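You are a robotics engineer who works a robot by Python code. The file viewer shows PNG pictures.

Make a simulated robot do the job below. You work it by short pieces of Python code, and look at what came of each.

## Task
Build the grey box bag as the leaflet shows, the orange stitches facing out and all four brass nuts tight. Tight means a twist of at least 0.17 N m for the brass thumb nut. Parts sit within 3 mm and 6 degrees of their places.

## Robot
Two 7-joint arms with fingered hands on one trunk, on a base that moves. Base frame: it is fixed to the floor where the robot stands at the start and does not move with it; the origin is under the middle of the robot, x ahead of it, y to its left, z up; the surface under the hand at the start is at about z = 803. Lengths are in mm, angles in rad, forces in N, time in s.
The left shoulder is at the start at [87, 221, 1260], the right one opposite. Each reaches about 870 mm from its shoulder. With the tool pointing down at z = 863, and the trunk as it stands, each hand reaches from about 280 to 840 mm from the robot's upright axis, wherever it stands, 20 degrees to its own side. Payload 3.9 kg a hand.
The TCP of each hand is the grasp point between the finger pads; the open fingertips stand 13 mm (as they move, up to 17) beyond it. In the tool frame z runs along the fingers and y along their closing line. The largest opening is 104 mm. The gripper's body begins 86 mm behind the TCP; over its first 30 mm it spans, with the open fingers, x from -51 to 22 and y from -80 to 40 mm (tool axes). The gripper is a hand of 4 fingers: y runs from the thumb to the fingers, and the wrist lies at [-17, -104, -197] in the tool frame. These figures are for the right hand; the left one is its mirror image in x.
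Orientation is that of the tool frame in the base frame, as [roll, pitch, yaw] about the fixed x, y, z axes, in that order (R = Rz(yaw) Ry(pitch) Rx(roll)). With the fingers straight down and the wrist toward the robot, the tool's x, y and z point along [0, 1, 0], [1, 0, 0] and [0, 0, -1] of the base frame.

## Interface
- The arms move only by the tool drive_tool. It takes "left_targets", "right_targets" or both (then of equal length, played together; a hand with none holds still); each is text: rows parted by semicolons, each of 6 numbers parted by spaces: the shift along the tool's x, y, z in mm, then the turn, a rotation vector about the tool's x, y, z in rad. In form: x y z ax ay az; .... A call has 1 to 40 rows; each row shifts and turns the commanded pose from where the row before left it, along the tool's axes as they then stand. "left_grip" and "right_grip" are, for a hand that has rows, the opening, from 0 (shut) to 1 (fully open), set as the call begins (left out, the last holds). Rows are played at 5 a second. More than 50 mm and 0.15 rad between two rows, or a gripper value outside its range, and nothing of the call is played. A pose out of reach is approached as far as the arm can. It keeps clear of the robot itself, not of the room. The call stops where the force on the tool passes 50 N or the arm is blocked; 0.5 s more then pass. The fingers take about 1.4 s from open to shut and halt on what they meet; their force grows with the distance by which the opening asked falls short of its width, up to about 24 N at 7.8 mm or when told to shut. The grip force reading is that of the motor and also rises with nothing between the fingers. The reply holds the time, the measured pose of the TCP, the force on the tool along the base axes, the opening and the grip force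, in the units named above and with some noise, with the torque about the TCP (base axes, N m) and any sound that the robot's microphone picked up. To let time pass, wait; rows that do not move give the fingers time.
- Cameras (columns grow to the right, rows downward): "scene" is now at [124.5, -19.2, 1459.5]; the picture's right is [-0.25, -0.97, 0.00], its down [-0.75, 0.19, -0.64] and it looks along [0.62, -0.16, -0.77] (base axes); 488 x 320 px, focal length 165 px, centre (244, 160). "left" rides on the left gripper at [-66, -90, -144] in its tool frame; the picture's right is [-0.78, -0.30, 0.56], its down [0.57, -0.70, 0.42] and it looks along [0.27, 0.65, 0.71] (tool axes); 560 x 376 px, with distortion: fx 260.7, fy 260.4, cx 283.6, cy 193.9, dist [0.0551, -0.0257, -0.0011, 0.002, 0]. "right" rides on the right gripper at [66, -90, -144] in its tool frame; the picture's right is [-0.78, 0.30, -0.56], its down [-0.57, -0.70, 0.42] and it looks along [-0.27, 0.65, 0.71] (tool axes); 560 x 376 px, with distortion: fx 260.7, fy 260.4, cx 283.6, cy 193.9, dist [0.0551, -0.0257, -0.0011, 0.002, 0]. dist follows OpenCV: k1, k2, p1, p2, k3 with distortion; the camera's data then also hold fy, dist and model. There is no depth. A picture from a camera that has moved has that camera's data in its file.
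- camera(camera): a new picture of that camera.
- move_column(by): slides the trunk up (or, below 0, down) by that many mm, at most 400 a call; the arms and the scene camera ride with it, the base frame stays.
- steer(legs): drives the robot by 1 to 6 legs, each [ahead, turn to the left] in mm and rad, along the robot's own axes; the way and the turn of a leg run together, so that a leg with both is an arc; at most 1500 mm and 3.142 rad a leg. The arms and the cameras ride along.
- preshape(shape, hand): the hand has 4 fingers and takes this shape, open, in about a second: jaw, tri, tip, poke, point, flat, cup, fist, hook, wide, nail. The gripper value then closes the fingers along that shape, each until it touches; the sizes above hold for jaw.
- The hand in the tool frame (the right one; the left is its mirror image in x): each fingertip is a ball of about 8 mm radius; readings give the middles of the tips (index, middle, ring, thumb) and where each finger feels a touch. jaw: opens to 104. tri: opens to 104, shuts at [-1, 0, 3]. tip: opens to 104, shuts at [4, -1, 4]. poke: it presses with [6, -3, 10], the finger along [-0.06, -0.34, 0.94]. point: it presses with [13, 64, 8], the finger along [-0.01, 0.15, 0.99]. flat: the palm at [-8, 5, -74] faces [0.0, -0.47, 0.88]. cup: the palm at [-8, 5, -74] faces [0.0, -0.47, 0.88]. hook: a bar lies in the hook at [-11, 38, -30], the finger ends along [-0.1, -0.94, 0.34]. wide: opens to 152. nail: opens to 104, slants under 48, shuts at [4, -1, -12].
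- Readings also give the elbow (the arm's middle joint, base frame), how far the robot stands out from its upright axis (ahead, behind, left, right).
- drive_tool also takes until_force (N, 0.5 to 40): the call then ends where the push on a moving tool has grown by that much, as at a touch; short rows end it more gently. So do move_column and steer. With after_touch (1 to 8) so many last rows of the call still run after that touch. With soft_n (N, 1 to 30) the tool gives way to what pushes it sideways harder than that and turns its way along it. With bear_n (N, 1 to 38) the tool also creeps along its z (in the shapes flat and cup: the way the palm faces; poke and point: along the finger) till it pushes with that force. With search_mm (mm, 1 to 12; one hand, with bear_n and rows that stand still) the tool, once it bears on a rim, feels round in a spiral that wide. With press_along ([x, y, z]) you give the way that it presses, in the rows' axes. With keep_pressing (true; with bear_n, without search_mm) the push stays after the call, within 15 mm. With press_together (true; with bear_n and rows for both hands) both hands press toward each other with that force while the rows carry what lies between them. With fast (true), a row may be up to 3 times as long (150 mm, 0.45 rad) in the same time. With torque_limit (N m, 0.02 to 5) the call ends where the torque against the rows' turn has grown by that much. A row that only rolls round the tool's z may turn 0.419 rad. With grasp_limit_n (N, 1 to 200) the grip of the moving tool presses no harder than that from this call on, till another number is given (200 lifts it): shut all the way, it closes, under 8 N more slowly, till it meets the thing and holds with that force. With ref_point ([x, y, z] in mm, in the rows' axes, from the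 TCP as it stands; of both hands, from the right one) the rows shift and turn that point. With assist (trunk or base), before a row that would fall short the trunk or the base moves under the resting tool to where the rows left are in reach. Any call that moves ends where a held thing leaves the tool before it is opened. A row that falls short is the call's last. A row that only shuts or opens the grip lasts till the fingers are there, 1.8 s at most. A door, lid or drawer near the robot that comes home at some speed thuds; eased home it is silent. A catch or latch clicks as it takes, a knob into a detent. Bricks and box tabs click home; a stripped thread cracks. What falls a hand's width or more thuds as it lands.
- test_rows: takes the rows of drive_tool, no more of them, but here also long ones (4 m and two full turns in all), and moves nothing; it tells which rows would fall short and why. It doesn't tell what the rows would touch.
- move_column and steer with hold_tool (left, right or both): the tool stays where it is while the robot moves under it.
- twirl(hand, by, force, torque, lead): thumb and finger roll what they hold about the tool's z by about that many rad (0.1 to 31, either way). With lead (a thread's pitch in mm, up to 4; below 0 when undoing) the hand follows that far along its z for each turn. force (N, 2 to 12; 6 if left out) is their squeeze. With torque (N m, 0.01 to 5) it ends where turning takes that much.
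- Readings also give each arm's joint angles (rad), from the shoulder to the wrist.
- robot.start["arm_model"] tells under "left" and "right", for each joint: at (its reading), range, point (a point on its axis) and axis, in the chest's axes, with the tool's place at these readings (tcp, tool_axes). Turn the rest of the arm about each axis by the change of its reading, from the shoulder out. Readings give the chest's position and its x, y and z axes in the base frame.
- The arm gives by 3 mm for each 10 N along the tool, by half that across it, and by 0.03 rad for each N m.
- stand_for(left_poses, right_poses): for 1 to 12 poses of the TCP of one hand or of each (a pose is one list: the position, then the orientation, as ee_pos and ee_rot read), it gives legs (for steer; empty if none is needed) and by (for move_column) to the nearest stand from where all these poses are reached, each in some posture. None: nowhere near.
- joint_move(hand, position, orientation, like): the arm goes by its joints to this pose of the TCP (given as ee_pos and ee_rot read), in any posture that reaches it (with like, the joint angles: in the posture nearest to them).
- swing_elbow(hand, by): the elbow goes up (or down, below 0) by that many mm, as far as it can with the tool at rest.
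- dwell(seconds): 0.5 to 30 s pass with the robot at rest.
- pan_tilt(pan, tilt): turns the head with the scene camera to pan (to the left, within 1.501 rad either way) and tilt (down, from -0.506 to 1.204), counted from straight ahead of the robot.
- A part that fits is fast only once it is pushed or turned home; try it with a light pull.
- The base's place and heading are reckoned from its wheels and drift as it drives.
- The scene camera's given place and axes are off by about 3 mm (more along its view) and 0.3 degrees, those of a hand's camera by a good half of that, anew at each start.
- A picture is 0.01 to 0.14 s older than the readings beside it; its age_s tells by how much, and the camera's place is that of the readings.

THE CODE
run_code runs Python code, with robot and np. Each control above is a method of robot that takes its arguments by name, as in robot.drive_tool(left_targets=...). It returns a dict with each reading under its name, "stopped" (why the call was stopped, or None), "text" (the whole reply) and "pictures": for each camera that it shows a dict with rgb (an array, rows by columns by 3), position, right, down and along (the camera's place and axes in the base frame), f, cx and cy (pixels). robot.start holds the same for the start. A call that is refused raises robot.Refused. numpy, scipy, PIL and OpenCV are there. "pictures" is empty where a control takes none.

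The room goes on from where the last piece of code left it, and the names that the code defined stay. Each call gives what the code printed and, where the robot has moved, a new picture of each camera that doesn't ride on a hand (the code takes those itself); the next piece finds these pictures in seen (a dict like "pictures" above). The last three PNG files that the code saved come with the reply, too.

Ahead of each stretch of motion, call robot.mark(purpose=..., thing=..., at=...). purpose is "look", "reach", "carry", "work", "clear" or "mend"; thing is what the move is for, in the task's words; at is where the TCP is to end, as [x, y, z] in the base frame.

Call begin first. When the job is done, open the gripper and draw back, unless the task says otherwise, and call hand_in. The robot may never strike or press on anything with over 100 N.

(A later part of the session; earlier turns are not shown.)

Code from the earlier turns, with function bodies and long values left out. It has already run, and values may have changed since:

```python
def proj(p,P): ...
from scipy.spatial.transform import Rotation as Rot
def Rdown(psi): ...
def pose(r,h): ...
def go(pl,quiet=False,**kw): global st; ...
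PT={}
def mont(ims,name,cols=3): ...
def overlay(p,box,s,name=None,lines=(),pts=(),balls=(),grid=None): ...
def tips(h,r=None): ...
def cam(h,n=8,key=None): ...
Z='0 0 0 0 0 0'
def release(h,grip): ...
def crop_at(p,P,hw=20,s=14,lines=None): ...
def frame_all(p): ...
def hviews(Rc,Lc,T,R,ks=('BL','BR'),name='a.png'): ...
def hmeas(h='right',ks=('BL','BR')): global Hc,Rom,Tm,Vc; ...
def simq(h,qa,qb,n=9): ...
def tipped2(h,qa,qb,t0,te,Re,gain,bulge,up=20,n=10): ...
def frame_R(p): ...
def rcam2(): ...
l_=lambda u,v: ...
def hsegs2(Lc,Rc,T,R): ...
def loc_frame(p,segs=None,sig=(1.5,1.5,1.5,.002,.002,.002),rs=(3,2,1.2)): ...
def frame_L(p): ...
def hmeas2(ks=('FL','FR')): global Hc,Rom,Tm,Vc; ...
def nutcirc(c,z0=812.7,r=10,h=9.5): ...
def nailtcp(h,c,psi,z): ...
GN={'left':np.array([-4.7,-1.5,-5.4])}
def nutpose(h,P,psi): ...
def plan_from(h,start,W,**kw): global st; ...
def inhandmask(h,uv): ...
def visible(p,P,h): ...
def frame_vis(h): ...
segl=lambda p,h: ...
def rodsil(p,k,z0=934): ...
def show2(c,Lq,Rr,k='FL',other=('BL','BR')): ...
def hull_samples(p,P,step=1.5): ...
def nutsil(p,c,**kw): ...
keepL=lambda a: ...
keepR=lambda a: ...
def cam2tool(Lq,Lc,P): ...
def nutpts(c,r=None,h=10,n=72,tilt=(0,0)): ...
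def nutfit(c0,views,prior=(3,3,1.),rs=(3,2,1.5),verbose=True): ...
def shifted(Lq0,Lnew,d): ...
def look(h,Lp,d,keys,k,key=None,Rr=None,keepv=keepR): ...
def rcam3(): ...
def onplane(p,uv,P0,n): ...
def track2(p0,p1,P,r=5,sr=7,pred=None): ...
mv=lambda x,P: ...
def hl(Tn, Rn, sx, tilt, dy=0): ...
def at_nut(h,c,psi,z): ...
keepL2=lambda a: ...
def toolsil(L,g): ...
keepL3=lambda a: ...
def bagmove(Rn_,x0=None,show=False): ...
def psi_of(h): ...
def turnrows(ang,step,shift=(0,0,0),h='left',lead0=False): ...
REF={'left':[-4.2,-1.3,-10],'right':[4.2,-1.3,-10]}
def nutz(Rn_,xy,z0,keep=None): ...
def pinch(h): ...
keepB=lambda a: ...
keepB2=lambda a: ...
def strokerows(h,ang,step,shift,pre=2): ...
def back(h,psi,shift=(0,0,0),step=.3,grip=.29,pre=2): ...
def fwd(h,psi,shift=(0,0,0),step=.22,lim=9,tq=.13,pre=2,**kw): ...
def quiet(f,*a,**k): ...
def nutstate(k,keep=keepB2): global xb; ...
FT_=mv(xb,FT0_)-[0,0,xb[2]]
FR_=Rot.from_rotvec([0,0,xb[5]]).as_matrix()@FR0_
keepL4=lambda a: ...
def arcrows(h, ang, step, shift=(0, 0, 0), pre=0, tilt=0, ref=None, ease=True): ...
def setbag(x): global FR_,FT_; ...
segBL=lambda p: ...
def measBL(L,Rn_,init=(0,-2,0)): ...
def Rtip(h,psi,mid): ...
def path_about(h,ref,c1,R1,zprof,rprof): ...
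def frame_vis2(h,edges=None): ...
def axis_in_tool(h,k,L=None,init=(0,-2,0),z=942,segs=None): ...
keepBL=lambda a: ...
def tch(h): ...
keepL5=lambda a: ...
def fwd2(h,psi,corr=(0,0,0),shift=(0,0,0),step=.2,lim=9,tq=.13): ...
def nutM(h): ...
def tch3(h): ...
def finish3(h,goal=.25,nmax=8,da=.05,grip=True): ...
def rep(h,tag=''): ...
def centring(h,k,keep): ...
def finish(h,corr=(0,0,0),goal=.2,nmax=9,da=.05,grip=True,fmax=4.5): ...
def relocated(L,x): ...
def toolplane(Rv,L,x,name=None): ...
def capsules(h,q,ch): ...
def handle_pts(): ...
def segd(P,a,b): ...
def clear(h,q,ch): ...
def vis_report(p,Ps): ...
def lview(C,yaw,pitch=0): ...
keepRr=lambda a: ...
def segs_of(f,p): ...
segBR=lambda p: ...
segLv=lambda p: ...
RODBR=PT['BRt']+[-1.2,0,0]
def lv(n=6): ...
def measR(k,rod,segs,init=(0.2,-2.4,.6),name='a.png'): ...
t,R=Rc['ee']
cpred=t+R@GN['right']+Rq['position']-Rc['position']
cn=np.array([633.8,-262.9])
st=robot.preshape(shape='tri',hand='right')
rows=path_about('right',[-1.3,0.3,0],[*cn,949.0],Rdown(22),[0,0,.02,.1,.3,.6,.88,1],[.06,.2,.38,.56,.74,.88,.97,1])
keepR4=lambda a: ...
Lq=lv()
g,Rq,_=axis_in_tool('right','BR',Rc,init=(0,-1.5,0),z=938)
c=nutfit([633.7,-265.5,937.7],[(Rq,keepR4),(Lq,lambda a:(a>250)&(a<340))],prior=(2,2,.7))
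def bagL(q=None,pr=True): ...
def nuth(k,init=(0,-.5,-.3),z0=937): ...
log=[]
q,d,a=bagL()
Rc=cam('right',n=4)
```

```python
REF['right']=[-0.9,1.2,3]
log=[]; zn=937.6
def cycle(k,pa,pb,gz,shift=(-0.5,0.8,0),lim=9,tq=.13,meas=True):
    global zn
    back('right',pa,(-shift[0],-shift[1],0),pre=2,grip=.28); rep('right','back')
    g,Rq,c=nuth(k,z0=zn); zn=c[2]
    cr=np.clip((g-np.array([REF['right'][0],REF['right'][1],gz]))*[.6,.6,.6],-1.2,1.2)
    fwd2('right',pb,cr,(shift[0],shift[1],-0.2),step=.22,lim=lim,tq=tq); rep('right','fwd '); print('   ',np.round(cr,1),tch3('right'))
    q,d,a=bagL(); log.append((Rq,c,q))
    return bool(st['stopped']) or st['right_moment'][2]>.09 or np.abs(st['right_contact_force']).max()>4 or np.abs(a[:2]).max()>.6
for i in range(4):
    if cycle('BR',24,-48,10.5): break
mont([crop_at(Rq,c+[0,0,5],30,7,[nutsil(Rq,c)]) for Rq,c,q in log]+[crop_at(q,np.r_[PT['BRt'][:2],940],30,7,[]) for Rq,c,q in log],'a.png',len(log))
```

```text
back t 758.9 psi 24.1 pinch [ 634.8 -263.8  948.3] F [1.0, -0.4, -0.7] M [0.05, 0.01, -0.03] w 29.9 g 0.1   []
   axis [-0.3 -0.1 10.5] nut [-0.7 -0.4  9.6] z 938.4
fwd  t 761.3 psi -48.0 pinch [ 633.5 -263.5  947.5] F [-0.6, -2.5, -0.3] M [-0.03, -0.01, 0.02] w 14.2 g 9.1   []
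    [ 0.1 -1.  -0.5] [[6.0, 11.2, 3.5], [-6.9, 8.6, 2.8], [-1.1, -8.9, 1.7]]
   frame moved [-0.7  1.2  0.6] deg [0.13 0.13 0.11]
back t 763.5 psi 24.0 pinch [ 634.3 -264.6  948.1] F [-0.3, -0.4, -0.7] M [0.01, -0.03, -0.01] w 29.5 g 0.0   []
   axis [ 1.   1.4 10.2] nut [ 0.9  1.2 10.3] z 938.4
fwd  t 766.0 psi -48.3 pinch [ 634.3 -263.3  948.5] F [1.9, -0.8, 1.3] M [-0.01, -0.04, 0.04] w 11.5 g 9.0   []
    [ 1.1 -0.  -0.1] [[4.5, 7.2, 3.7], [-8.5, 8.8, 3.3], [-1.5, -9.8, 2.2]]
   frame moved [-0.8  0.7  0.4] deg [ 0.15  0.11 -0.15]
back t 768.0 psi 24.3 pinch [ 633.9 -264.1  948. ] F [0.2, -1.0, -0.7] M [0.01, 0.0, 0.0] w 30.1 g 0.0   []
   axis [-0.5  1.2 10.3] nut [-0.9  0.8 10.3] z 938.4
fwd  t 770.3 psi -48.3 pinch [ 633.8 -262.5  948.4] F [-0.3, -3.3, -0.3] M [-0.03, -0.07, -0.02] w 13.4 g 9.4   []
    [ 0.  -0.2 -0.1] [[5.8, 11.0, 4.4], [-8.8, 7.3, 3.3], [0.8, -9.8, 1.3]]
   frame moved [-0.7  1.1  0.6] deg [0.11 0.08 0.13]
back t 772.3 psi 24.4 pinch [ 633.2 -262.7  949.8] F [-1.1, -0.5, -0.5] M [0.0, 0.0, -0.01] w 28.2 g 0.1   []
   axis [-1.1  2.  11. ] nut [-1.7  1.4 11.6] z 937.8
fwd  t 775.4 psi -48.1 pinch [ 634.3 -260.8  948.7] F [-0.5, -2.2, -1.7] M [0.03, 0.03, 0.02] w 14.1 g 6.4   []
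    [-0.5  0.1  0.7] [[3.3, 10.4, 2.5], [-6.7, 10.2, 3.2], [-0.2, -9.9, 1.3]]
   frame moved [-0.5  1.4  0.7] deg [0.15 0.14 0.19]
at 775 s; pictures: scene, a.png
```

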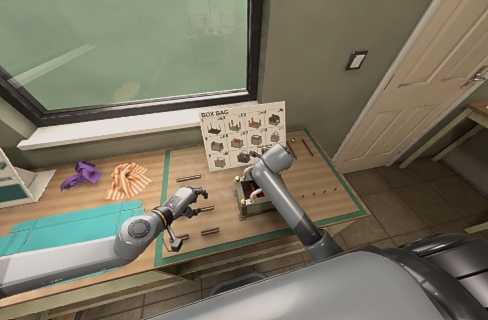

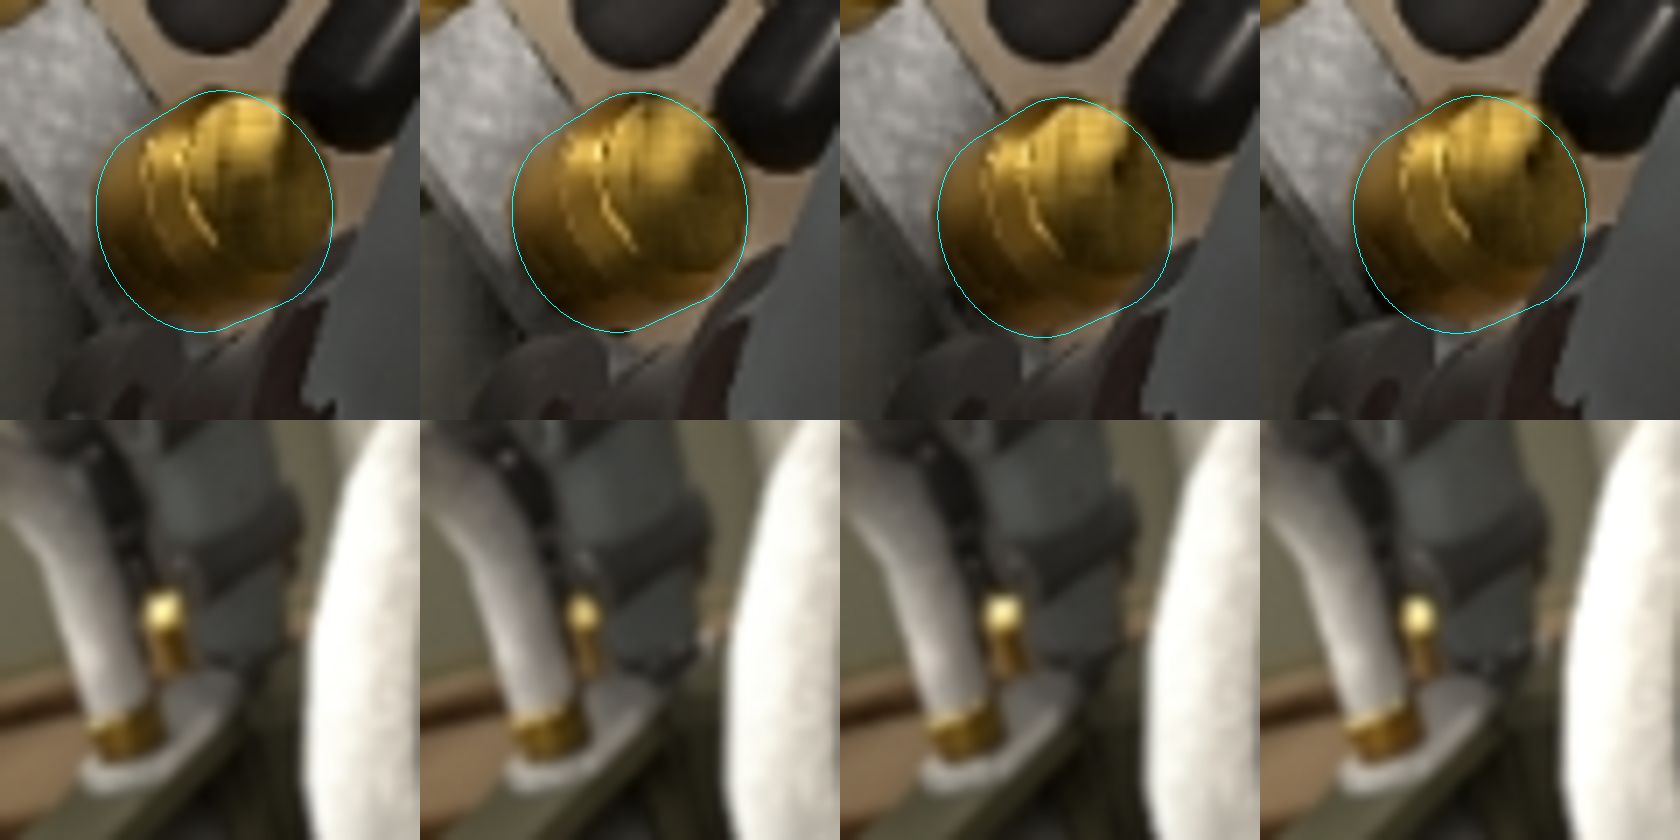

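```python
LBR0=Lq
def sidez(q0,q1,k,z=944,r=5,ref=None):
    # how far the nut has sunk between two side views, against the handle's collar
    P=np.r_[PT[k+'t'][:2],z]; u,m=track2(q0,q1,P,r=r,sr=4); d=u-proj(q1,P)[0]
    C_=np.r_[PT[k+'t'][:2]+[0.7,32.5],937]; u2,m2=track2(q0,q1,C_,r=6,sr=3); d=d-(u2-proj(q1,C_)[0])
    e=(proj(q1,P+[0,0,-1])-proj(q1,P))[0]; return float(d@e/(e@e)),m,m2
log=[]
def cycle(k,pa,pb,gz,shift=(0,0.2,0),lim=9,tq=.13,L0=None,gain=.4):
    global zn
    back('right',pa,(-shift[0],-shift[1],0),pre=2,grip=.28); rep('right','back')
    g,Rq,c=nuth(k,z0=zn); zn=c[2]; qb=lv(10)
    if L0 is not None: print('   sunk %.2f (%.2f %.2f)'%sidez(L0,qb,k))
    cr=np.clip((g-np.array([REF['right'][0],REF['right'][1],gz]))*gain,-1.,1.)
    fwd2('right',pb,cr,(shift[0],shift[1],-0.2),step=.22,lim=lim,tq=tq); rep('right','fwd '); print('   ',np.round(cr,1),tch3('right'))
    q,d,a=bagL(); log.append((Rq,c,qb))
    return bool(st['stopped']) or st['right_moment'][2]>.09 or np.abs(st['right_contact_force']).max()>4 or np.abs(a[:2]).max()>.6
for i in range(2):
    if cycle('BR',22,-48,10.5,shift=(0,-0.3 if i==0 else .2,0),L0=LBR0): break
mont([crop_at(q,np.r_[PT['BRt'][:2],940],20,14,[]) for q in [LBR0]+[l[2] for l in log]],'a.png',3)
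```

```text
back t 777.4 psi 21.6 pinch [ 634.2 -262.   949.3] F [0.2, -0.1, -0.1] M [0.0, 0.0, -0.01] w 28.8 g 0.0   []
   axis [-1.8  1.8 10.8] nut [-2.   1.5 10.5] z 938.1
   sunk 0.77 (0.98 0.99)
fwd  t 779.9 psi -47.9 pinch [ 633.8 -264.4  949.4] F [0.0, -0.2, 0.6] M [-0.01, -0.01, -0.02] w 14.5 g 8.7   []
    [-0.4  0.1  0. ] [[4.5, 9.6, 3.4], [-6.8, 9.0, 3.5], [-1.4, -10.4, 1.9]]
   frame moved [-0.9  0.5  0.5] deg [ 0.08  0.07 -0.05]
back t 782.4 psi 22.1 pinch [ 635.3 -263.1  947.5] F [0.9, 0.3, 0.2] M [0.01, 0.02, -0.01] w 28.1 g 0.0   []
   axis [0.4 0.4 9.3] nut [0.5 0.4 9.6] z 937.7
   sunk 1.03 (0.98 0.99)
fwd  t 784.7 psi -48.2 pinch [ 633.1 -263.2  947. ] F [-0.3, -1.8, 0.2] M [0.01, -0.05, 0.04] w 11.8 g 9.0   []
    [ 0.6 -0.3 -0.4] [[5.9, 9.0, 3.7], [-7.6, 8.0, 3.7], [0.0, -10.4, 2.0]]
   frame moved [-1.1  0.4  0.4] deg [ 0.12  0.06 -0.27]
at 785 s; pictures: scene, a.png
```

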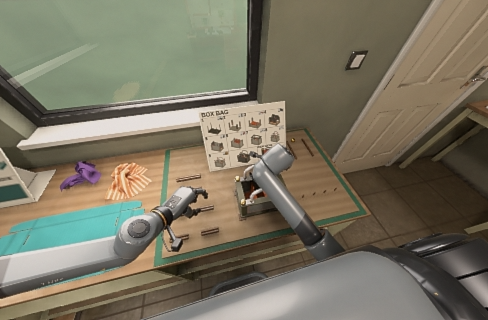

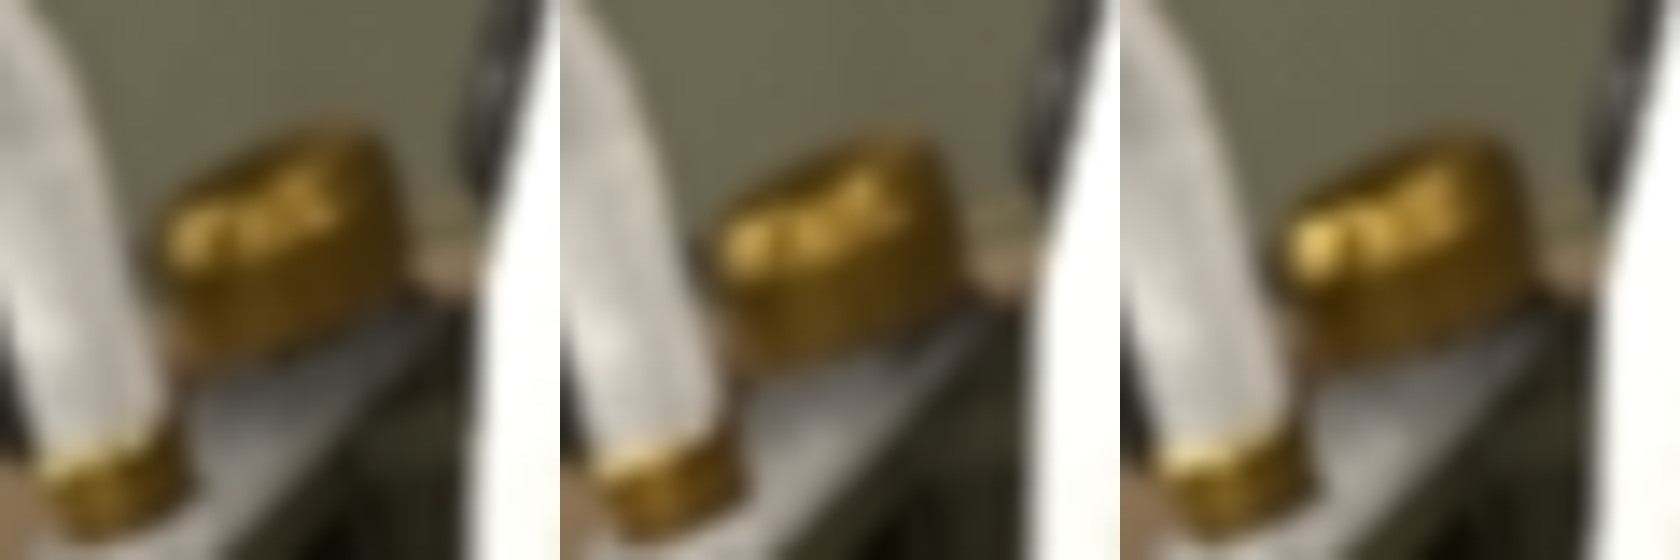

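```python
log=[]; sunk=1.2
def cycle(k,pa,pb,ztcp,shift=(0,0.2,0),lim=9,tq=.13,L0=None,gain=.4,step=.22):
    global zn,sunk
    dz=np.clip((ztcp-pinch('right')[2])*.6,-1.2,1.2)
    back('right',pa,(-shift[0],-shift[1],dz),pre=2,grip=.28); rep('right','back')
    qb=lv(10); s_=sidez(L0,qb,k,z=944); sunk=s_[0]; print('   sunk %.2f (%.2f %.2f)'%s_)
    g,Rq,c=nuth(k,z0=938.2-sunk); zn=c[2]
    cr=np.clip((g-np.array([REF['right'][0],REF['right'][1],0]))*gain,-1.,1.); cr[2]=0
    fwd2('right',pb,cr,shift,step=step,lim=lim,tq=tq); rep('right','fwd '); print('   ',np.round(cr,1),tch3('right'))
    q,d,a=bagL(); log.append((Rq,c,qb))
    return bool(st['stopped']) or st['right_moment'][2]>.09 or np.abs(st['right_contact_force']).max()>4 or np.abs(a[:2]).max()>.6
for i in range(6):
    if cycle('BR',22,-50,947.3,shift=(0,0,0),L0=LBR0): break
mont([crop_at(l[2],np.r_[PT['BRt'][:2],940],20,8,[]) for l in log]+[crop_at(Rq,c+[0,0,5],32,5,[nutsil(Rq,c)]) for Rq,c,q in log],'a.png',len(log))
```

```text
back t 786.8 psi 22.2 pinch [ 633.5 -262.8  947.6] F [0.4, -0.4, -0.4] M [0.02, 0.02, -0.03] w 28.4 g 0.1   []
   sunk 1.20 (0.97 0.98)
   axis [-0.6  0.6 10.8] nut [-1.1  0.2 10.3] z 937.5
fwd  t 789.2 psi -50.3 pinch [ 633.7 -262.5  947.5] F [0.9, 0.6, 0.1] M [-0.02, -0.06, 0.02] w 13.0 g 8.9   []
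    [-0.1 -0.4  0. ] [[3.7, 11.4, 4.5], [-6.8, 8.4, 3.9], [-1.3, -8.9, 1.0]]
   frame moved [-0.3 -0.2  0.3] deg [0.13 0.02 0.1 ]
back t 791.1 psi 22.2 pinch [ 634.  -263.3  947.7] F [0.9, -0.2, 0.0] M [0.05, 0.05, 0.01] w 28.3 g 0.0   []
   sunk 1.46 (0.98 0.99)
   axis [-0.7  2.1 11.2] nut [-1.1  1.7 10.6] z 937.2
fwd  t 793.8 psi -50.1 pinch [ 632.3 -263.5  947.4] F [-0.1, -1.0, 0.0] M [0.01, 0.0, -0.01] w 13.1 g 8.8   []
    [-0.1  0.2  0. ] [[5.2, 8.7, 2.6], [-8.2, 9.4, 3.3], [-2.8, -10.3, 3.4]]
   frame moved [-0.6 -0.2  0.2] deg [ 0.1   0.02 -0.18]
back t 796.4 psi 22.0 pinch [ 632.4 -262.9  948.6] F [-0.4, 0.5, 0.8] M [0.03, 0.02, -0.03] w 29.0 g 0.1   []
   sunk 1.55 (0.98 0.98)
   axis [-2.4  1.9 11.4] nut [-2.5  1.7 10.7] z 937.4
fwd  t 799.5 psi -50.2 pinch [ 633.9 -264.7  946.7] F [-0.5, 1.0, -1.7] M [-0.04, -0.03, 0.01] w 14.4 g 8.8   []
    [-0.6  0.2  0. ] [[3.8, 11.4, 4.5], [-8.1, 9.3, 3.2], [0.0, -9.0, 0.2]]
   frame moved [-0.6 -0.8  0.6] deg [ 0.15  0.03 -0.09]
back t 802.1 psi 22.2 pinch [ 634.6 -263.7  947.2] F [0.4, -0.5, 0.1] M [0.0, 0.0, 0.0] w 29.6 g 0.0   []
   sunk 1.55 (0.98 0.97)
   axis [-1.7  1.2 11.4] nut [-2.   0.8 10.7] z 937.4
fwd  t 804.5 psi -50.4 pinch [ 633.8 -264.7  946. ] F [0.5, -2.2, 0.0] M [0.0, 0.0, 0.03] w 15.4 g 9.2   []
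    [-0.4 -0.1  0. ] [[4.5, 9.6, 3.5], [-7.3, 10.0, 4.5], [-0.7, -8.8, 1.9]]
   frame moved [-1.1 -0.2  0.7] deg [ 0.11  0.12 -0.22]
back t 806.4 psi 22.2 pinch [ 635.1 -264.3  949.1] F [-0.3, -0.5, -0.5] M [-0.01, 0.0, 0.02] w 30.5 g 0.0   []
   sunk 1.89 (0.99 0.98)
   axis [-1.2  1.3 13. ] nut [-1.1  1.3 12.5] z 936.8
fwd  t 808.9 psi -50.1 pinch [ 634.5 -263.2  948.3] F [-0.6, 0.4, 0.6] M [0.01, 0.03, 0.02] w 15.2 g 8.9   []
    [-0.1  0.   0. ] [[4.9, 11.1, 2.6], [-7.4, 9.3, 3.2], [-0.6, -9.1, 2.3]]
   frame moved [-0.3 -0.4  0.6] deg [ 0.21  0.11 -0.03]
back t 811.1 psi 22.0 pinch [ 634.4 -263.9  949.5] F [1.1, 0.8, -0.1] M [-0.03, 0.03, 0.0] w 28.4 g 0.0   []
   sunk 2.14 (0.98 0.97)
   axis [-1.6  1.3 12.2] nut [-1.9  1.  11.6] z 936.7
fwd  t 813.5 psi -49.9 pinch [ 633.4 -265.5  947.1] F [-2.7, 1.8, 0.4] M [-0.03, -0.01, 0.05] w 14.0 g 8.7   []
    [-0.4 -0.1  0. ] [[6.0, 9.9, 4.4], [-6.8, 8.6, 2.3], [0.2, -10.9, 1.0]]
   frame moved [-0.2 -0.4  0.7] deg [0.2  0.12 0.15]
at 813 s; pictures: scene, a.png
```

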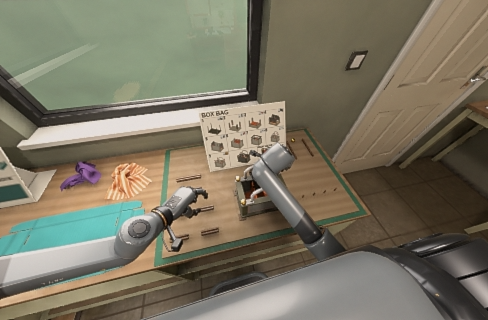

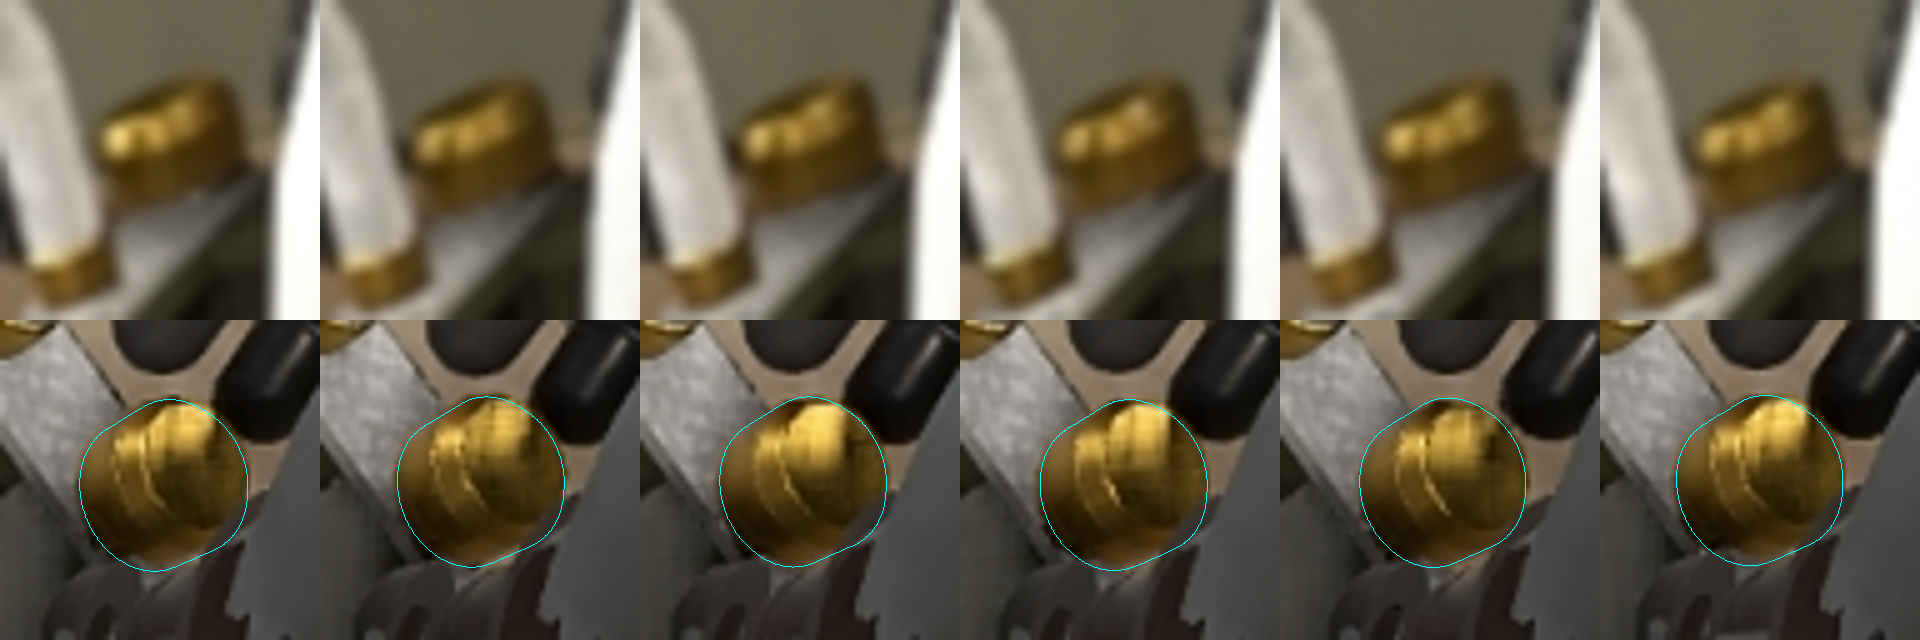

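```python
log=[]
for i in range(6):
    if cycle('BR',18,-46,946.6,shift=(0,0.3,0),L0=LBR0): break
mont([crop_at(l[2],np.r_[PT['BRt'][:2],940],20,8,[]) for l in log]+[crop_at(Rq,c+[0,0,5],32,5,[nutsil(Rq,c)]) for Rq,c,q in log],'a.png',len(log))
```

```text
back t 815.3 psi 18.2 pinch [ 634.8 -264.8  948.6] F [-0.5, -0.4, -0.5] M [0.02, 0.02, 0.02] w 28.3 g 0.1   []
   sunk 2.32 (0.98 0.97)
   axis [-0.5  2.2 13. ] nut [-0.5  2.1 12.6] z 936.2
fwd  t 817.7 psi -46.3 pinch [ 635.2 -264.9  947.9] F [0.6, 2.1, -0.7] M [0.0, -0.07, 0.04] w 14.0 g 8.5   []
    [0.2 0.4 0. ] [[4.3, 10.1, 2.6], [-7.9, 9.9, 1.8], [-0.2, -9.5, 1.5]]
   frame moved [-0.3 -1.3  0.6] deg [ 0.19 -0.04  0.07]
back t 819.5 psi 18.1 pinch [ 634.3 -263.6  947.2] F [0.2, -0.3, 0.8] M [-0.01, 0.02, -0.04] w 29.4 g 0.1   []
   sunk 2.14 (0.93 0.97)
   axis [-0.9  0.7 12. ] nut [-1.1  0.4 11.6] z 936.4
fwd  t 821.9 psi -46.1 pinch [ 634.6 -265.8  946.3] F [-0.3, 2.0, 0.8] M [0.03, 0.02, 0.03] w 14.2 g 9.2   []
    [-0.1 -0.3  0. ] [[4.6, 9.5, 3.0], [-5.9, 10.0, 3.4], [-0.9, -9.2, 2.1]]
   frame moved [-0.2 -1.2  0.6] deg [0.2  0.03 0.08]
back t 823.9 psi 17.9 pinch [ 635.  -264.1  947.8] F [0.5, -0.4, 0.2] M [-0.01, 0.0, 0.0] w 29.4 g 0.1   []
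   sunk 2.57 (0.96 0.97)
   axis [-0.1  1.2 12.2] nut [-0.2  1.1 11.9] z 936.0
fwd  t 826.2 psi -46.3 pinch [ 634.5 -265.2  947.6] F [-0.5, 1.3, 0.1] M [0.01, 0.01, 0.05] w 15.1 g 9.1   []
    [ 0.3 -0.1  0. ] [[6.0, 10.5, 2.8], [-7.5, 8.8, 4.0], [0.6, -8.9, 2.0]]
   frame moved [-0.3 -1.3  0.6] deg [0.21 0.02 0.04]
back t 828.2 psi 18.1 pinch [ 633.9 -264.3  947.7] F [0.3, -0.3, 0.8] M [0.01, 0.04, 0.01] w 28.1 g 0.0   []
   sunk 3.17 (0.98 0.97)
   axis [-0.7  2.3 12.4] nut [-1.1  1.9 11.6] z 935.8
fwd  t 830.5 psi -45.7 pinch [ 634.8 -264.   944.9] F [2.1, 0.6, -0.1] M [-0.01, -0.04, 0.0] w 12.8 g 9.0   []
    [-0.1  0.3  0. ] [[4.0, 10.0, 5.1], [-6.8, 9.1, 3.0], [-0.4, -8.7, 0.5]]
   frame moved [-0.7 -0.7  0.9] deg [ 0.19 -0.04  0.08]
back t 832.4 psi 17.6 pinch [ 633.9 -266.1  948. ] F [0.5, 0.1, 0.1] M [0.0, 0.01, -0.01] w 27.5 g 0.1   []
   sunk 2.92 (0.97 0.97)
   axis [ 0.3  2.4 12.6] nut [ 0.1  2.2 12.1] z 935.8
fwd  t 834.9 psi -45.9 pinch [ 634.1 -266.1  947.8] F [1.8, 0.1, -0.2] M [0.02, -0.05, 0.02] w 11.3 g 6.3   []
    [0.4 0.4 0. ] [[4.2, 9.2, 2.9], [-6.7, 8.7, 3.0], [0.2, -10.0, 2.3]]
   frame moved [-1.  -0.8  0.6] deg [ 0.12  0.05 -0.12]
back t 836.8 psi 18.2 pinch [ 633.5 -265.9  947.9] F [-0.6, 0.5, 0.2] M [-0.01, -0.01, 0.03] w 29.1 g 0.0   []
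   sunk 3.26 (0.97 0.98)
   axis [ 0.6  1.9 12.6] nut [ 0.4  1.7 12.2] z 935.3
fwd  t 839.1 psi -46.1 pinch [ 633.8 -264.8  946.8] F [-2.8, 0.0, 0.3] M [-0.04, 0.04, 0.02] w 14.7 g 9.0   []
    [0.5 0.2 0. ] [[6.6, 11.6, 2.9], [-6.9, 10.0, 4.6], [-0.6, -8.7, 2.4]]
   frame moved [-0.2 -0.5  0.7] deg [0.2  0.07 0.16]
at 839 s; pictures: scene, a.png
```

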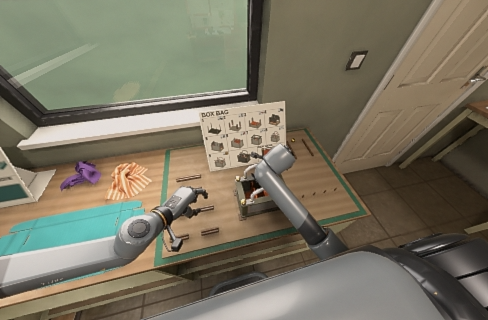

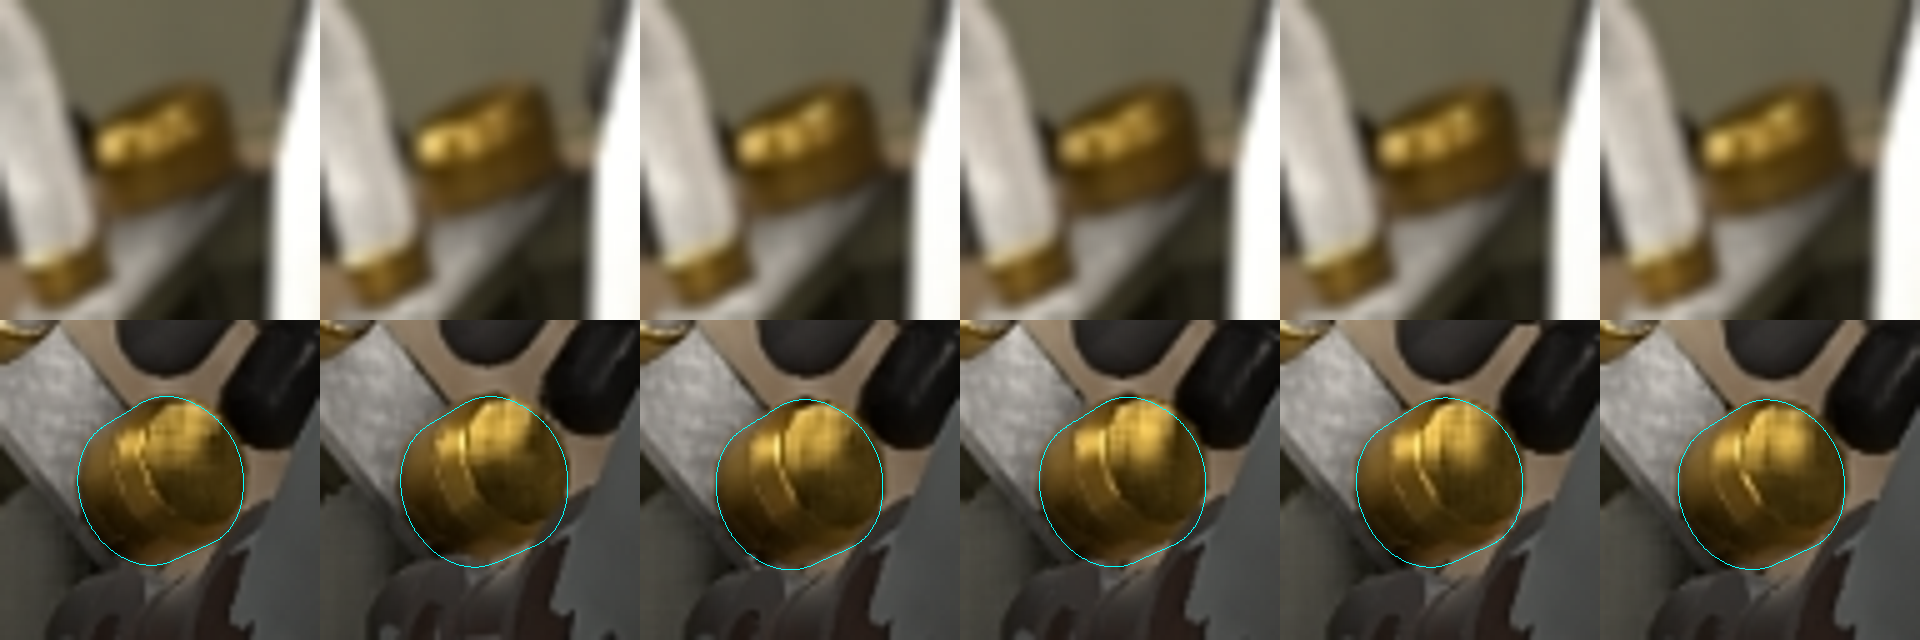

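```python
log=[]
for i in range(6):
    if cycle('BR',13,-42,945.6,shift=(0,0.3,0),L0=LBR0,lim=12,tq=.085,step=.19) or nutM('right')>.075: break
mont([crop_at(l[2],np.r_[PT['BRt'][:2],940],20,8,[]) for l in log]+[crop_at(Rq,c+[0,0,5],32,5,[nutsil(Rq,c)]) for Rq,c,q in log],'a.png',len(log))
```

```text
back t 841.0 psi 12.8 pinch [ 633.1 -263.8  946.2] F [-0.1, -0.3, -0.6] M [0.0, 0.01, 0.0] w 28.7 g 0.1   []
   sunk 3.26 (0.95 0.98)
   axis [-0.2  2.3 11.2] nut [-0.1  2.3 10.6] z 935.6
fwd  t 843.4 psi -41.9 pinch [ 633.7 -264.5  946.5] F [-0.4, 1.1, 0.0] M [0.02, -0.02, 0.06] w 15.0 g 8.4   []
    [0.3 0.5 0. ] [[7.5, 10.7, 3.0], [-8.2, 9.0, 3.4], [1.0, -8.9, 2.3]]
   frame moved [-0.  -0.3  0.7] deg [0.22 0.05 0.19]
back t 845.3 psi 12.8 pinch [ 634.6 -265.6  946.2] F [0.5, 0.2, 0.4] M [0.02, 0.02, -0.01] w 29.3 g 0.1   []
   sunk 3.69 (0.95 0.98)
   axis [-0.   2.4 11.9] nut [-0.   2.4 11. ] z 935.4
fwd  t 848.2 psi -42.0 pinch [ 632.6 -265.9  945.5] F [-0.4, 0.6, -1.1] M [-0.04, -0.05, 0.06] w 14.3 g 12.0   []
    [0.3 0.5 0. ] [[7.3, 11.4, 3.2], [-8.1, 7.7, 3.7], [0.2, -9.4, 1.4]]
   frame moved [-0.1 -0.4  0.7] deg [0.18 0.03 0.21]
back t 850.6 psi 12.8 pinch [ 635.4 -264.8  946. ] F [0.3, -0.6, -0.1] M [-0.02, 0.0, -0.03] w 29.6 g 0.0   []
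   sunk 3.86 (0.91 0.97)
   axis [ 0.4  1.3 11.5] nut [ 0.5  1.3 10.5] z 935.4
fwd  t 853.8 psi -42.1 pinch [ 634.5 -264.4  945.8] F [-1.6, -1.6, -1.5] M [-0.04, -0.01, -0.01] w 15.0 g 11.7   []
    [0.6 0.1 0. ] [[6.0, 11.3, 3.9], [-8.1, 8.6, 2.9], [0.1, -9.1, 0.2]]
   frame moved [-0.  -0.2  0.7] deg [0.12 0.   0.18]
back t 855.7 psi 13.1 pinch [ 634.6 -264.6  947.7] F [-0.5, 0.1, 0.5] M [0.02, -0.02, 0.01] w 29.5 g 0.0   []
   sunk 3.86 (0.94 0.97)
   axis [-0.3  1.5 12.3] nut [-0.1  1.6 11.4] z 935.2
fwd  t 858.2 psi -42.2 pinch [ 634.4 -264.2  945.8] F [-0.1, -0.4, -0.1] M [0.03, -0.04, 0.04] w 13.2 g 7.9   []
    [0.3 0.2 0. ] [[3.5, 10.1, 3.7], [-7.5, 7.7, 3.4], [-0.2, -10.3, 0.7]]
   frame moved [-0.4 -0.2  0.6] deg [0.12 0.02 0.11]
back t 860.6 psi 13.0 pinch [ 634.5 -265.1  945.5] F [-0.6, -0.8, -0.1] M [-0.03, -0.01, 0.01] w 30.1 g 0.0   []
   sunk 4.12 (0.93 0.97)
   axis [ 0.2  1.5 11.9] nut [ 0.2  1.5 11.1] z 934.9
fwd  t 862.9 psi -41.6 pinch [ 634.5 -262.8  944.1] F [1.1, -1.6, -0.5] M [0.01, -0.03, 0.03] w 14.5 g 12.3   []
    [0.4 0.1 0. ] [[4.0, 11.0, 3.9], [-7.0, 8.9, 2.3], [0.3, -8.8, 1.5]]
   frame moved [-0.4 -0.1  0.8] deg [0.19 0.06 0.17]
back t 865.0 psi 12.9 pinch [ 634.4 -263.7  946.6] F [-0.2, -0.5, 0.2] M [0.01, 0.0, 0.02] w 29.8 g 0.1   []
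   sunk 4.03 (0.94 0.98)
   axis [-0.7  2.1 12.7] nut [-0.7  2.  11.9] z 934.9
fwd  t 868.0 psi -42.0 pinch [ 635.2 -262.8  946.5] F [-0.6, -0.2, 0.0] M [0.05, 0.03, 0.05] w 13.5 g 11.9   []
    [0.1 0.3 0. ] [[4.8, 8.4, 3.0], [-7.3, 10.0, 1.9], [-1.3, -9.7, 2.2]]
   frame moved [-0.8 -0.6  0.6] deg [ 0.11  0.02 -0.16]
at 868 s; pictures: scene, a.png
```

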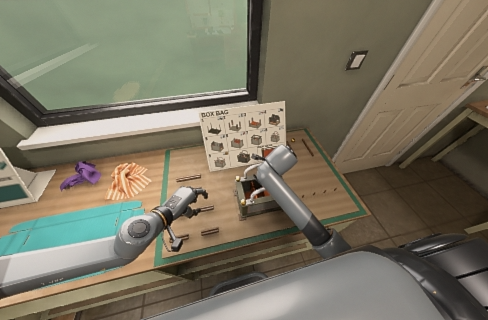

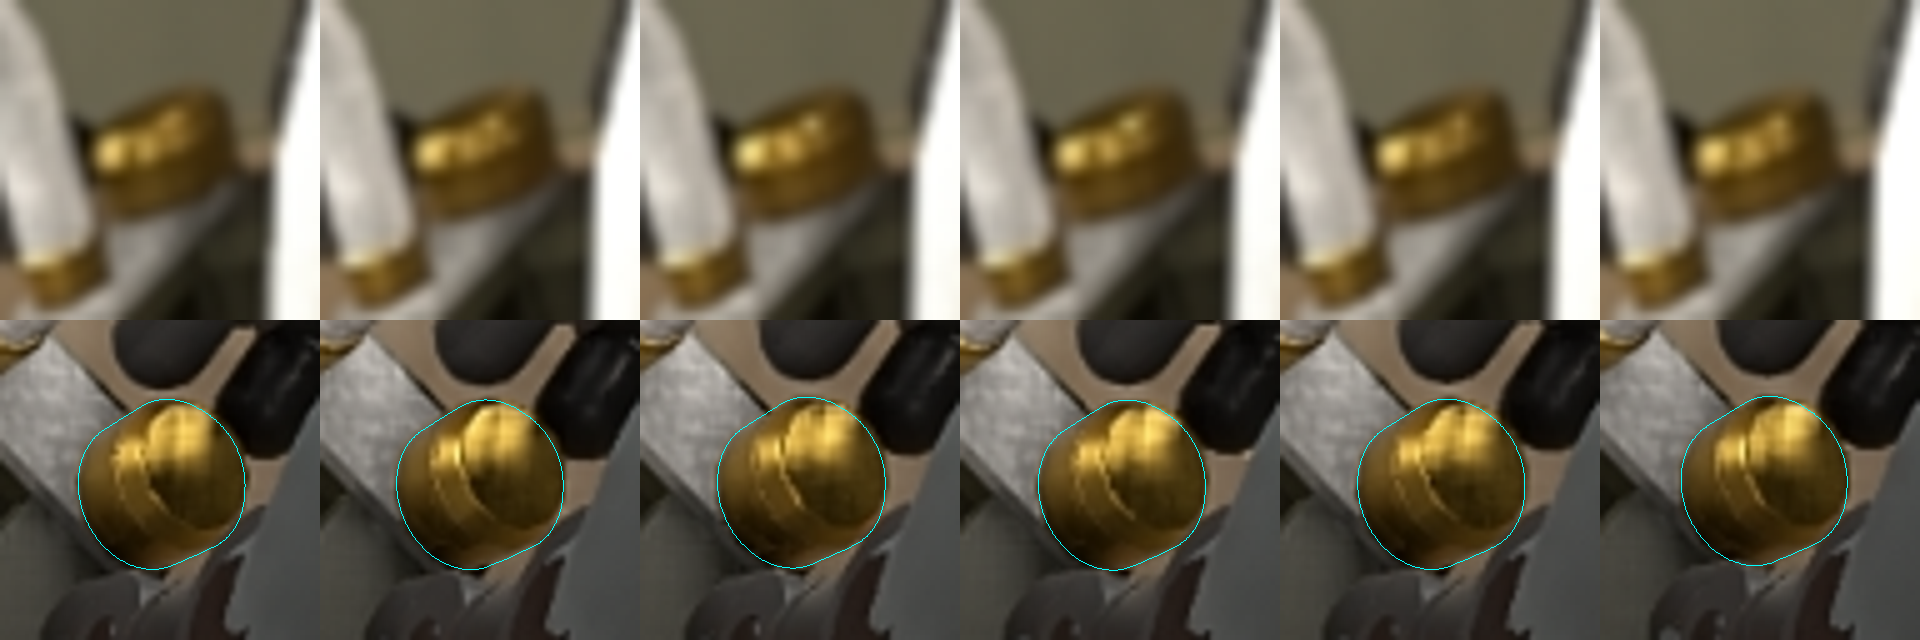

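```python
log=[]
for i in range(4):
    if cycle('BR',12,-42,944.8,shift=(0,0.3,0),L0=LBR0,lim=12,tq=.085,step=.19) or nutM('right')>.075: break
mont([crop_at(l[2],np.r_[PT['BRt'][:2],940],20,10,[]) for l in log]+[crop_at(Rq,c+[0,0,5],40,5,[nutsil(Rq,c)]) for Rq,c,q in log],'a.png',len(log))
```

```text
back t 870.4 psi 12.0 pinch [ 635.  -264.9  946.1] F [-0.7, -0.3, 0.4] M [-0.02, -0.01, 0.01] w 30.1 g 0.0   []
   sunk 3.87 (0.90 0.97)
   axis [-0.7  0.1 11.7] nut [-1.2 -0.4 11.1] z 934.9
fwd  t 873.3 psi -41.8 pinch [ 632.1 -263.   946.9] F [0.3, 1.3, -1.4] M [0.0, 0.03, 0.07] w 13.6 g 12.1   []
    [-0.1 -0.6  0. ] [[4.8, 8.8, 3.6], [-8.3, 10.1, 2.5], [-1.1, -10.7, 3.0]]
   frame moved [-1.2 -0.5  0.6] deg [ 0.11  0.09 -0.42]
back t 875.6 psi 12.0 pinch [ 633.  -264.4  946.5] F [-0.5, -1.2, 0.1] M [-0.02, 0.01, 0.0] w 29.6 g 0.0   []
   sunk 4.12 (0.93 0.97)
   axis [-1.1  0.4 11.6] nut [-1.3  0.2 10.6] z 935.0
fwd  t 878.1 psi -40.3 pinch [ 632.9 -264.4  944.4] F [0.2, 0.1, -0.2] M [-0.06, -0.04, 0.11] w 14.1 g 12.0 stopped in row 9 (right hand): the torque grew by the amount asked; the commanded pose is  {'stopped in row 9 (right hand)': 'the torque grew by the amount asked; the commanded pose is now the measured one'} 
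    [-0.2 -0.4  0. ] [[4.0, 10.0, 3.2], [-6.6, 9.2, 4.1], [-0.7, -9.0, 1.0]]
   frame moved [-0.8 -0.5  0.1] deg [ 0.1   0.12 -0.38]
at 878 s; pictures: scene, a.png
```

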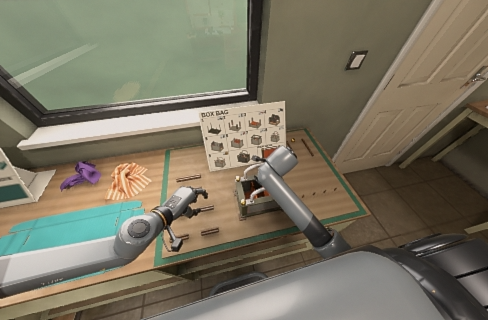

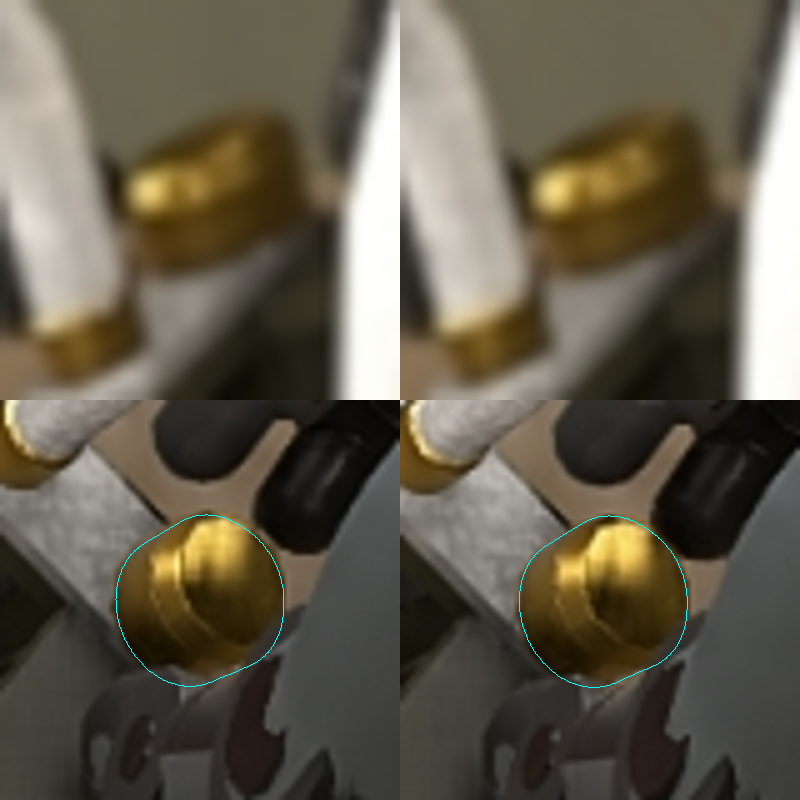

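```python
back('right',8,(0,-0.3,-0.3),pre=2,grip=.28); rep('right','back')
g,Rq,c=nuth('BR',z0=934.5)
cr=np.clip((g-np.array([REF['right'][0],REF['right'][1],10.3]))*.6,-1.,1.); print(cr)
def finish3(h,corr=(0,0,0),goal=.22,nmax=10,da=.06,grip=True,psimin=-42):
    ms=[]
    if grip:
        go({h+'_targets':'%.2f %.2f %.2f 0 0 0; '%tuple(corr)+Z},quiet=True,grasp_limit_n=200,**{h+'_grip':0}); rep(h,'grip'); ft=st[h+'_fingertips']; print('   M %.3f'%nutM(h),ft[0],ft[1],ft[3],tch3(h))
    for i in range(nmax):
        ft=st[h+'_fingertips']; F=pose(st,h)[1].T@np.array(st[h+'_contact_force'])
        if np.linalg.norm(F[:2])>5.5 or max(ft[0][1],ft[1][1])-ft[3][1]<24 or ft[3][2]<0 or psi_of(h)<psimin: print('unsteady or at the end of the stroke'); return ms,False
        go({h+'_targets':'%.2f %.2f 0 0 0 %.3f'%(*np.clip(F[:2]*.12,-.4,.4),da)},ref_point=REF[h],quiet=True); rep(h,'turn'); ms.append(nutM(h)); ft=st[h+'_fingertips']; print('   M %.3f'%ms[-1],ft[0],ft[1],ft[3],tch3(h))
        if len(ms)>1 and np.mean(ms[-2:])>=goal and min(ms[-2:])>goal-.03: return ms,True
    return ms,False
ms,ok=finish3('right',cr,nmax=10); print(np.round(ms,3),ok)
release('right',0.3); rep('right','open')
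q,d,a=bagL(); g,Rq,c=nuth('BR',z0=934.5)
mont([crop_at(q,np.r_[PT['BRt'][:2],940],30,12,[]),crop_at(Rq,c+[0,0,5],45,8,[nutsil(Rq,c)])],'a.png',2)
```

```text
back t 879.7 psi 7.9 pinch [ 633.2 -263.9  945.2] F [-0.6, 0.0, 0.4] M [0.03, 0.01, -0.02] w 30.1 g 0.0   []
   axis [-1.1  0.7 10.6] nut [-1.4  0.4 10. ] z 935.1
[-0.29 -0.49 -0.17]
grip t 881.8 psi 7.6 pinch [ 633.1 -264.   943.5] F [-0.4, -0.2, -2.2] M [0.0, -0.06, 0.0] w 13.8 g 16.5   []
   M 0.001 [8.1, 13.5, 3.9] [-10.2, 13.4, 3.4] [0.3, -14.7, 1.9] [[4.8, 8.9, 4.0], [-6.8, 9.6, 3.0], [0.5, -9.6, 1.8]]
turn t 882.5 psi 4.3 pinch [ 633.4 -263.7  943.5] F [-0.7, 1.2, 0.6] M [0.0, -0.02, 0.04] w 13.8 g 21.9   []
   M 0.039 [8.1, 13.5, 3.9] [-10.2, 13.4, 3.4] [-0.8, -15.4, 2.0] [[3.6, 8.7, 3.1], [-7.0, 8.4, 2.4], [-0.4, -10.3, 1.2]]
turn t 883.1 psi 0.9 pinch [ 633.4 -263.9  945.2] F [-0.8, 2.7, -1.7] M [0.01, -0.11, 0.07] w 11.5 g 23.4   []
   M 0.067 [8.4, 12.0, 4.1] [-10.7, 12.6, 3.7] [-1.3, -15.4, 1.8] [[4.1, 9.0, 2.8], [-8.1, 8.7, 2.0], [-1.0, -10.0, 0.7]]
turn t 883.5 psi -2.1 pinch [ 633.3 -263.6  945.2] F [-1.1, 2.6, -2.4] M [0.04, -0.07, 0.15] w 11.1 g 24.3   []
   M 0.148 [8.4, 12.0, 4.1] [-10.7, 12.6, 3.7] [-1.8, -14.9, 1.8] [[3.8, 8.3, 2.8], [-8.3, 8.8, 3.0], [-0.6, -9.4, 0.3]]
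turn t 884.1 psi -5.5 pinch [ 632.8 -263.4  943.9] F [1.1, 0.7, -0.9] M [0.04, -0.12, 0.15] w 11.6 g 24.1   []
   M 0.148 [8.4, 12.0, 4.1] [-10.7, 12.6, 3.7] [-1.8, -14.9, 1.8] [[3.6, 9.9, 3.3], [-7.9, 8.8, 3.1], [-1.8, -8.5, 1.8]]
turn t 884.8 psi -9.4 pinch [ 633.  -263.9  943.7] F [1.4, 3.0, -0.4] M [-0.01, -0.08, 0.19] w 11.7 g 23.6   []
   M 0.185 [7.8, 13.5, 3.7] [-10.7, 12.6, 3.7] [-0.9, -15.3, 1.8] [[4.0, 10.6, 4.6], [-8.4, 8.9, 2.7], [-1.4, -10.1, 1.3]]
turn t 885.6 psi -12.6 pinch [ 633.  -263.8  943.5] F [2.5, 0.2, 0.4] M [-0.01, -0.11, 0.18] w 12.5 g 24.4   []
   M 0.177 [8.2, 12.8, 3.0] [-10.7, 12.6, 3.7] [-0.9, -15.3, 1.8] [[3.9, 10.4, 3.2], [-8.3, 8.8, 3.1], [-0.7, -10.2, 1.4]]
turn t 886.3 psi -16.0 pinch [ 633.  -263.7  943.4] F [2.3, -1.8, -0.1] M [-0.01, -0.1, 0.24] w 12.5 g 24.1   []
   M 0.239 [8.2, 12.8, 3.0] [-10.7, 12.6, 3.7] [-0.9, -15.3, 1.8] [[3.7, 9.6, 3.6], [-7.7, 9.7, 2.8], [-1.4, -9.8, 1.1]]
turn t 887.0 psi -19.5 pinch [ 633.3 -263.9  943.8] F [0.7, -2.1, -0.6] M [-0.02, -0.12, 0.16] w 12.5 g 24.4   []
   M 0.161 [8.2, 12.8, 3.0] [-10.7, 12.6, 3.7] [-0.3, -15.1, 2.6] [[4.3, 8.4, 3.4], [-8.5, 9.1, 5.4], [1.1, -10.1, 1.2]]
turn t 887.4 psi -22.7 pinch [ 633.5 -263.8  943.8] F [1.1, -1.7, -0.1] M [-0.04, -0.09, 0.24] w 12.6 g 23.7   []
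   M 0.240 [8.0, 13.1, 2.5] [-10.7, 12.6, 3.7] [-0.3, -15.1, 2.6] [[3.4, 9.0, 3.7], [-7.9, 9.0, 5.5], [0.1, -10.0, 0.9]]
turn t 888.0 psi -26.4 pinch [ 633.7 -264.   943.8] F [-0.3, -0.2, -0.3] M [-0.05, -0.09, 0.26] w 12.5 g 24.2   []
   M 0.261 [8.0, 13.1, 2.5] [-10.7, 12.6, 3.7] [-0.3, -15.1, 2.6] [[3.5, 9.7, 2.7], [-7.1, 8.4, 5.3], [-0.3, -10.0, 1.5]]
[0.04 0.07 0.15 0.15 0.18 0.18 0.24 0.16 0.24 0.26] True
open t 890.0 psi -26.7 pinch [ 634.6 -263.7  944.3] F [-0.5, 0.0, 0.1] M [-0.03, 0.0, 0.02] w 33.1 g 0.0   []
   frame moved [-0.8 -0.7  0.2] deg [ 0.13  0.08 -0.36]
   axis [-1.3  0.5  9.7] nut [-1.5  0.2  8.8] z 935.4
at 890 s; pictures: scene, a.png
```

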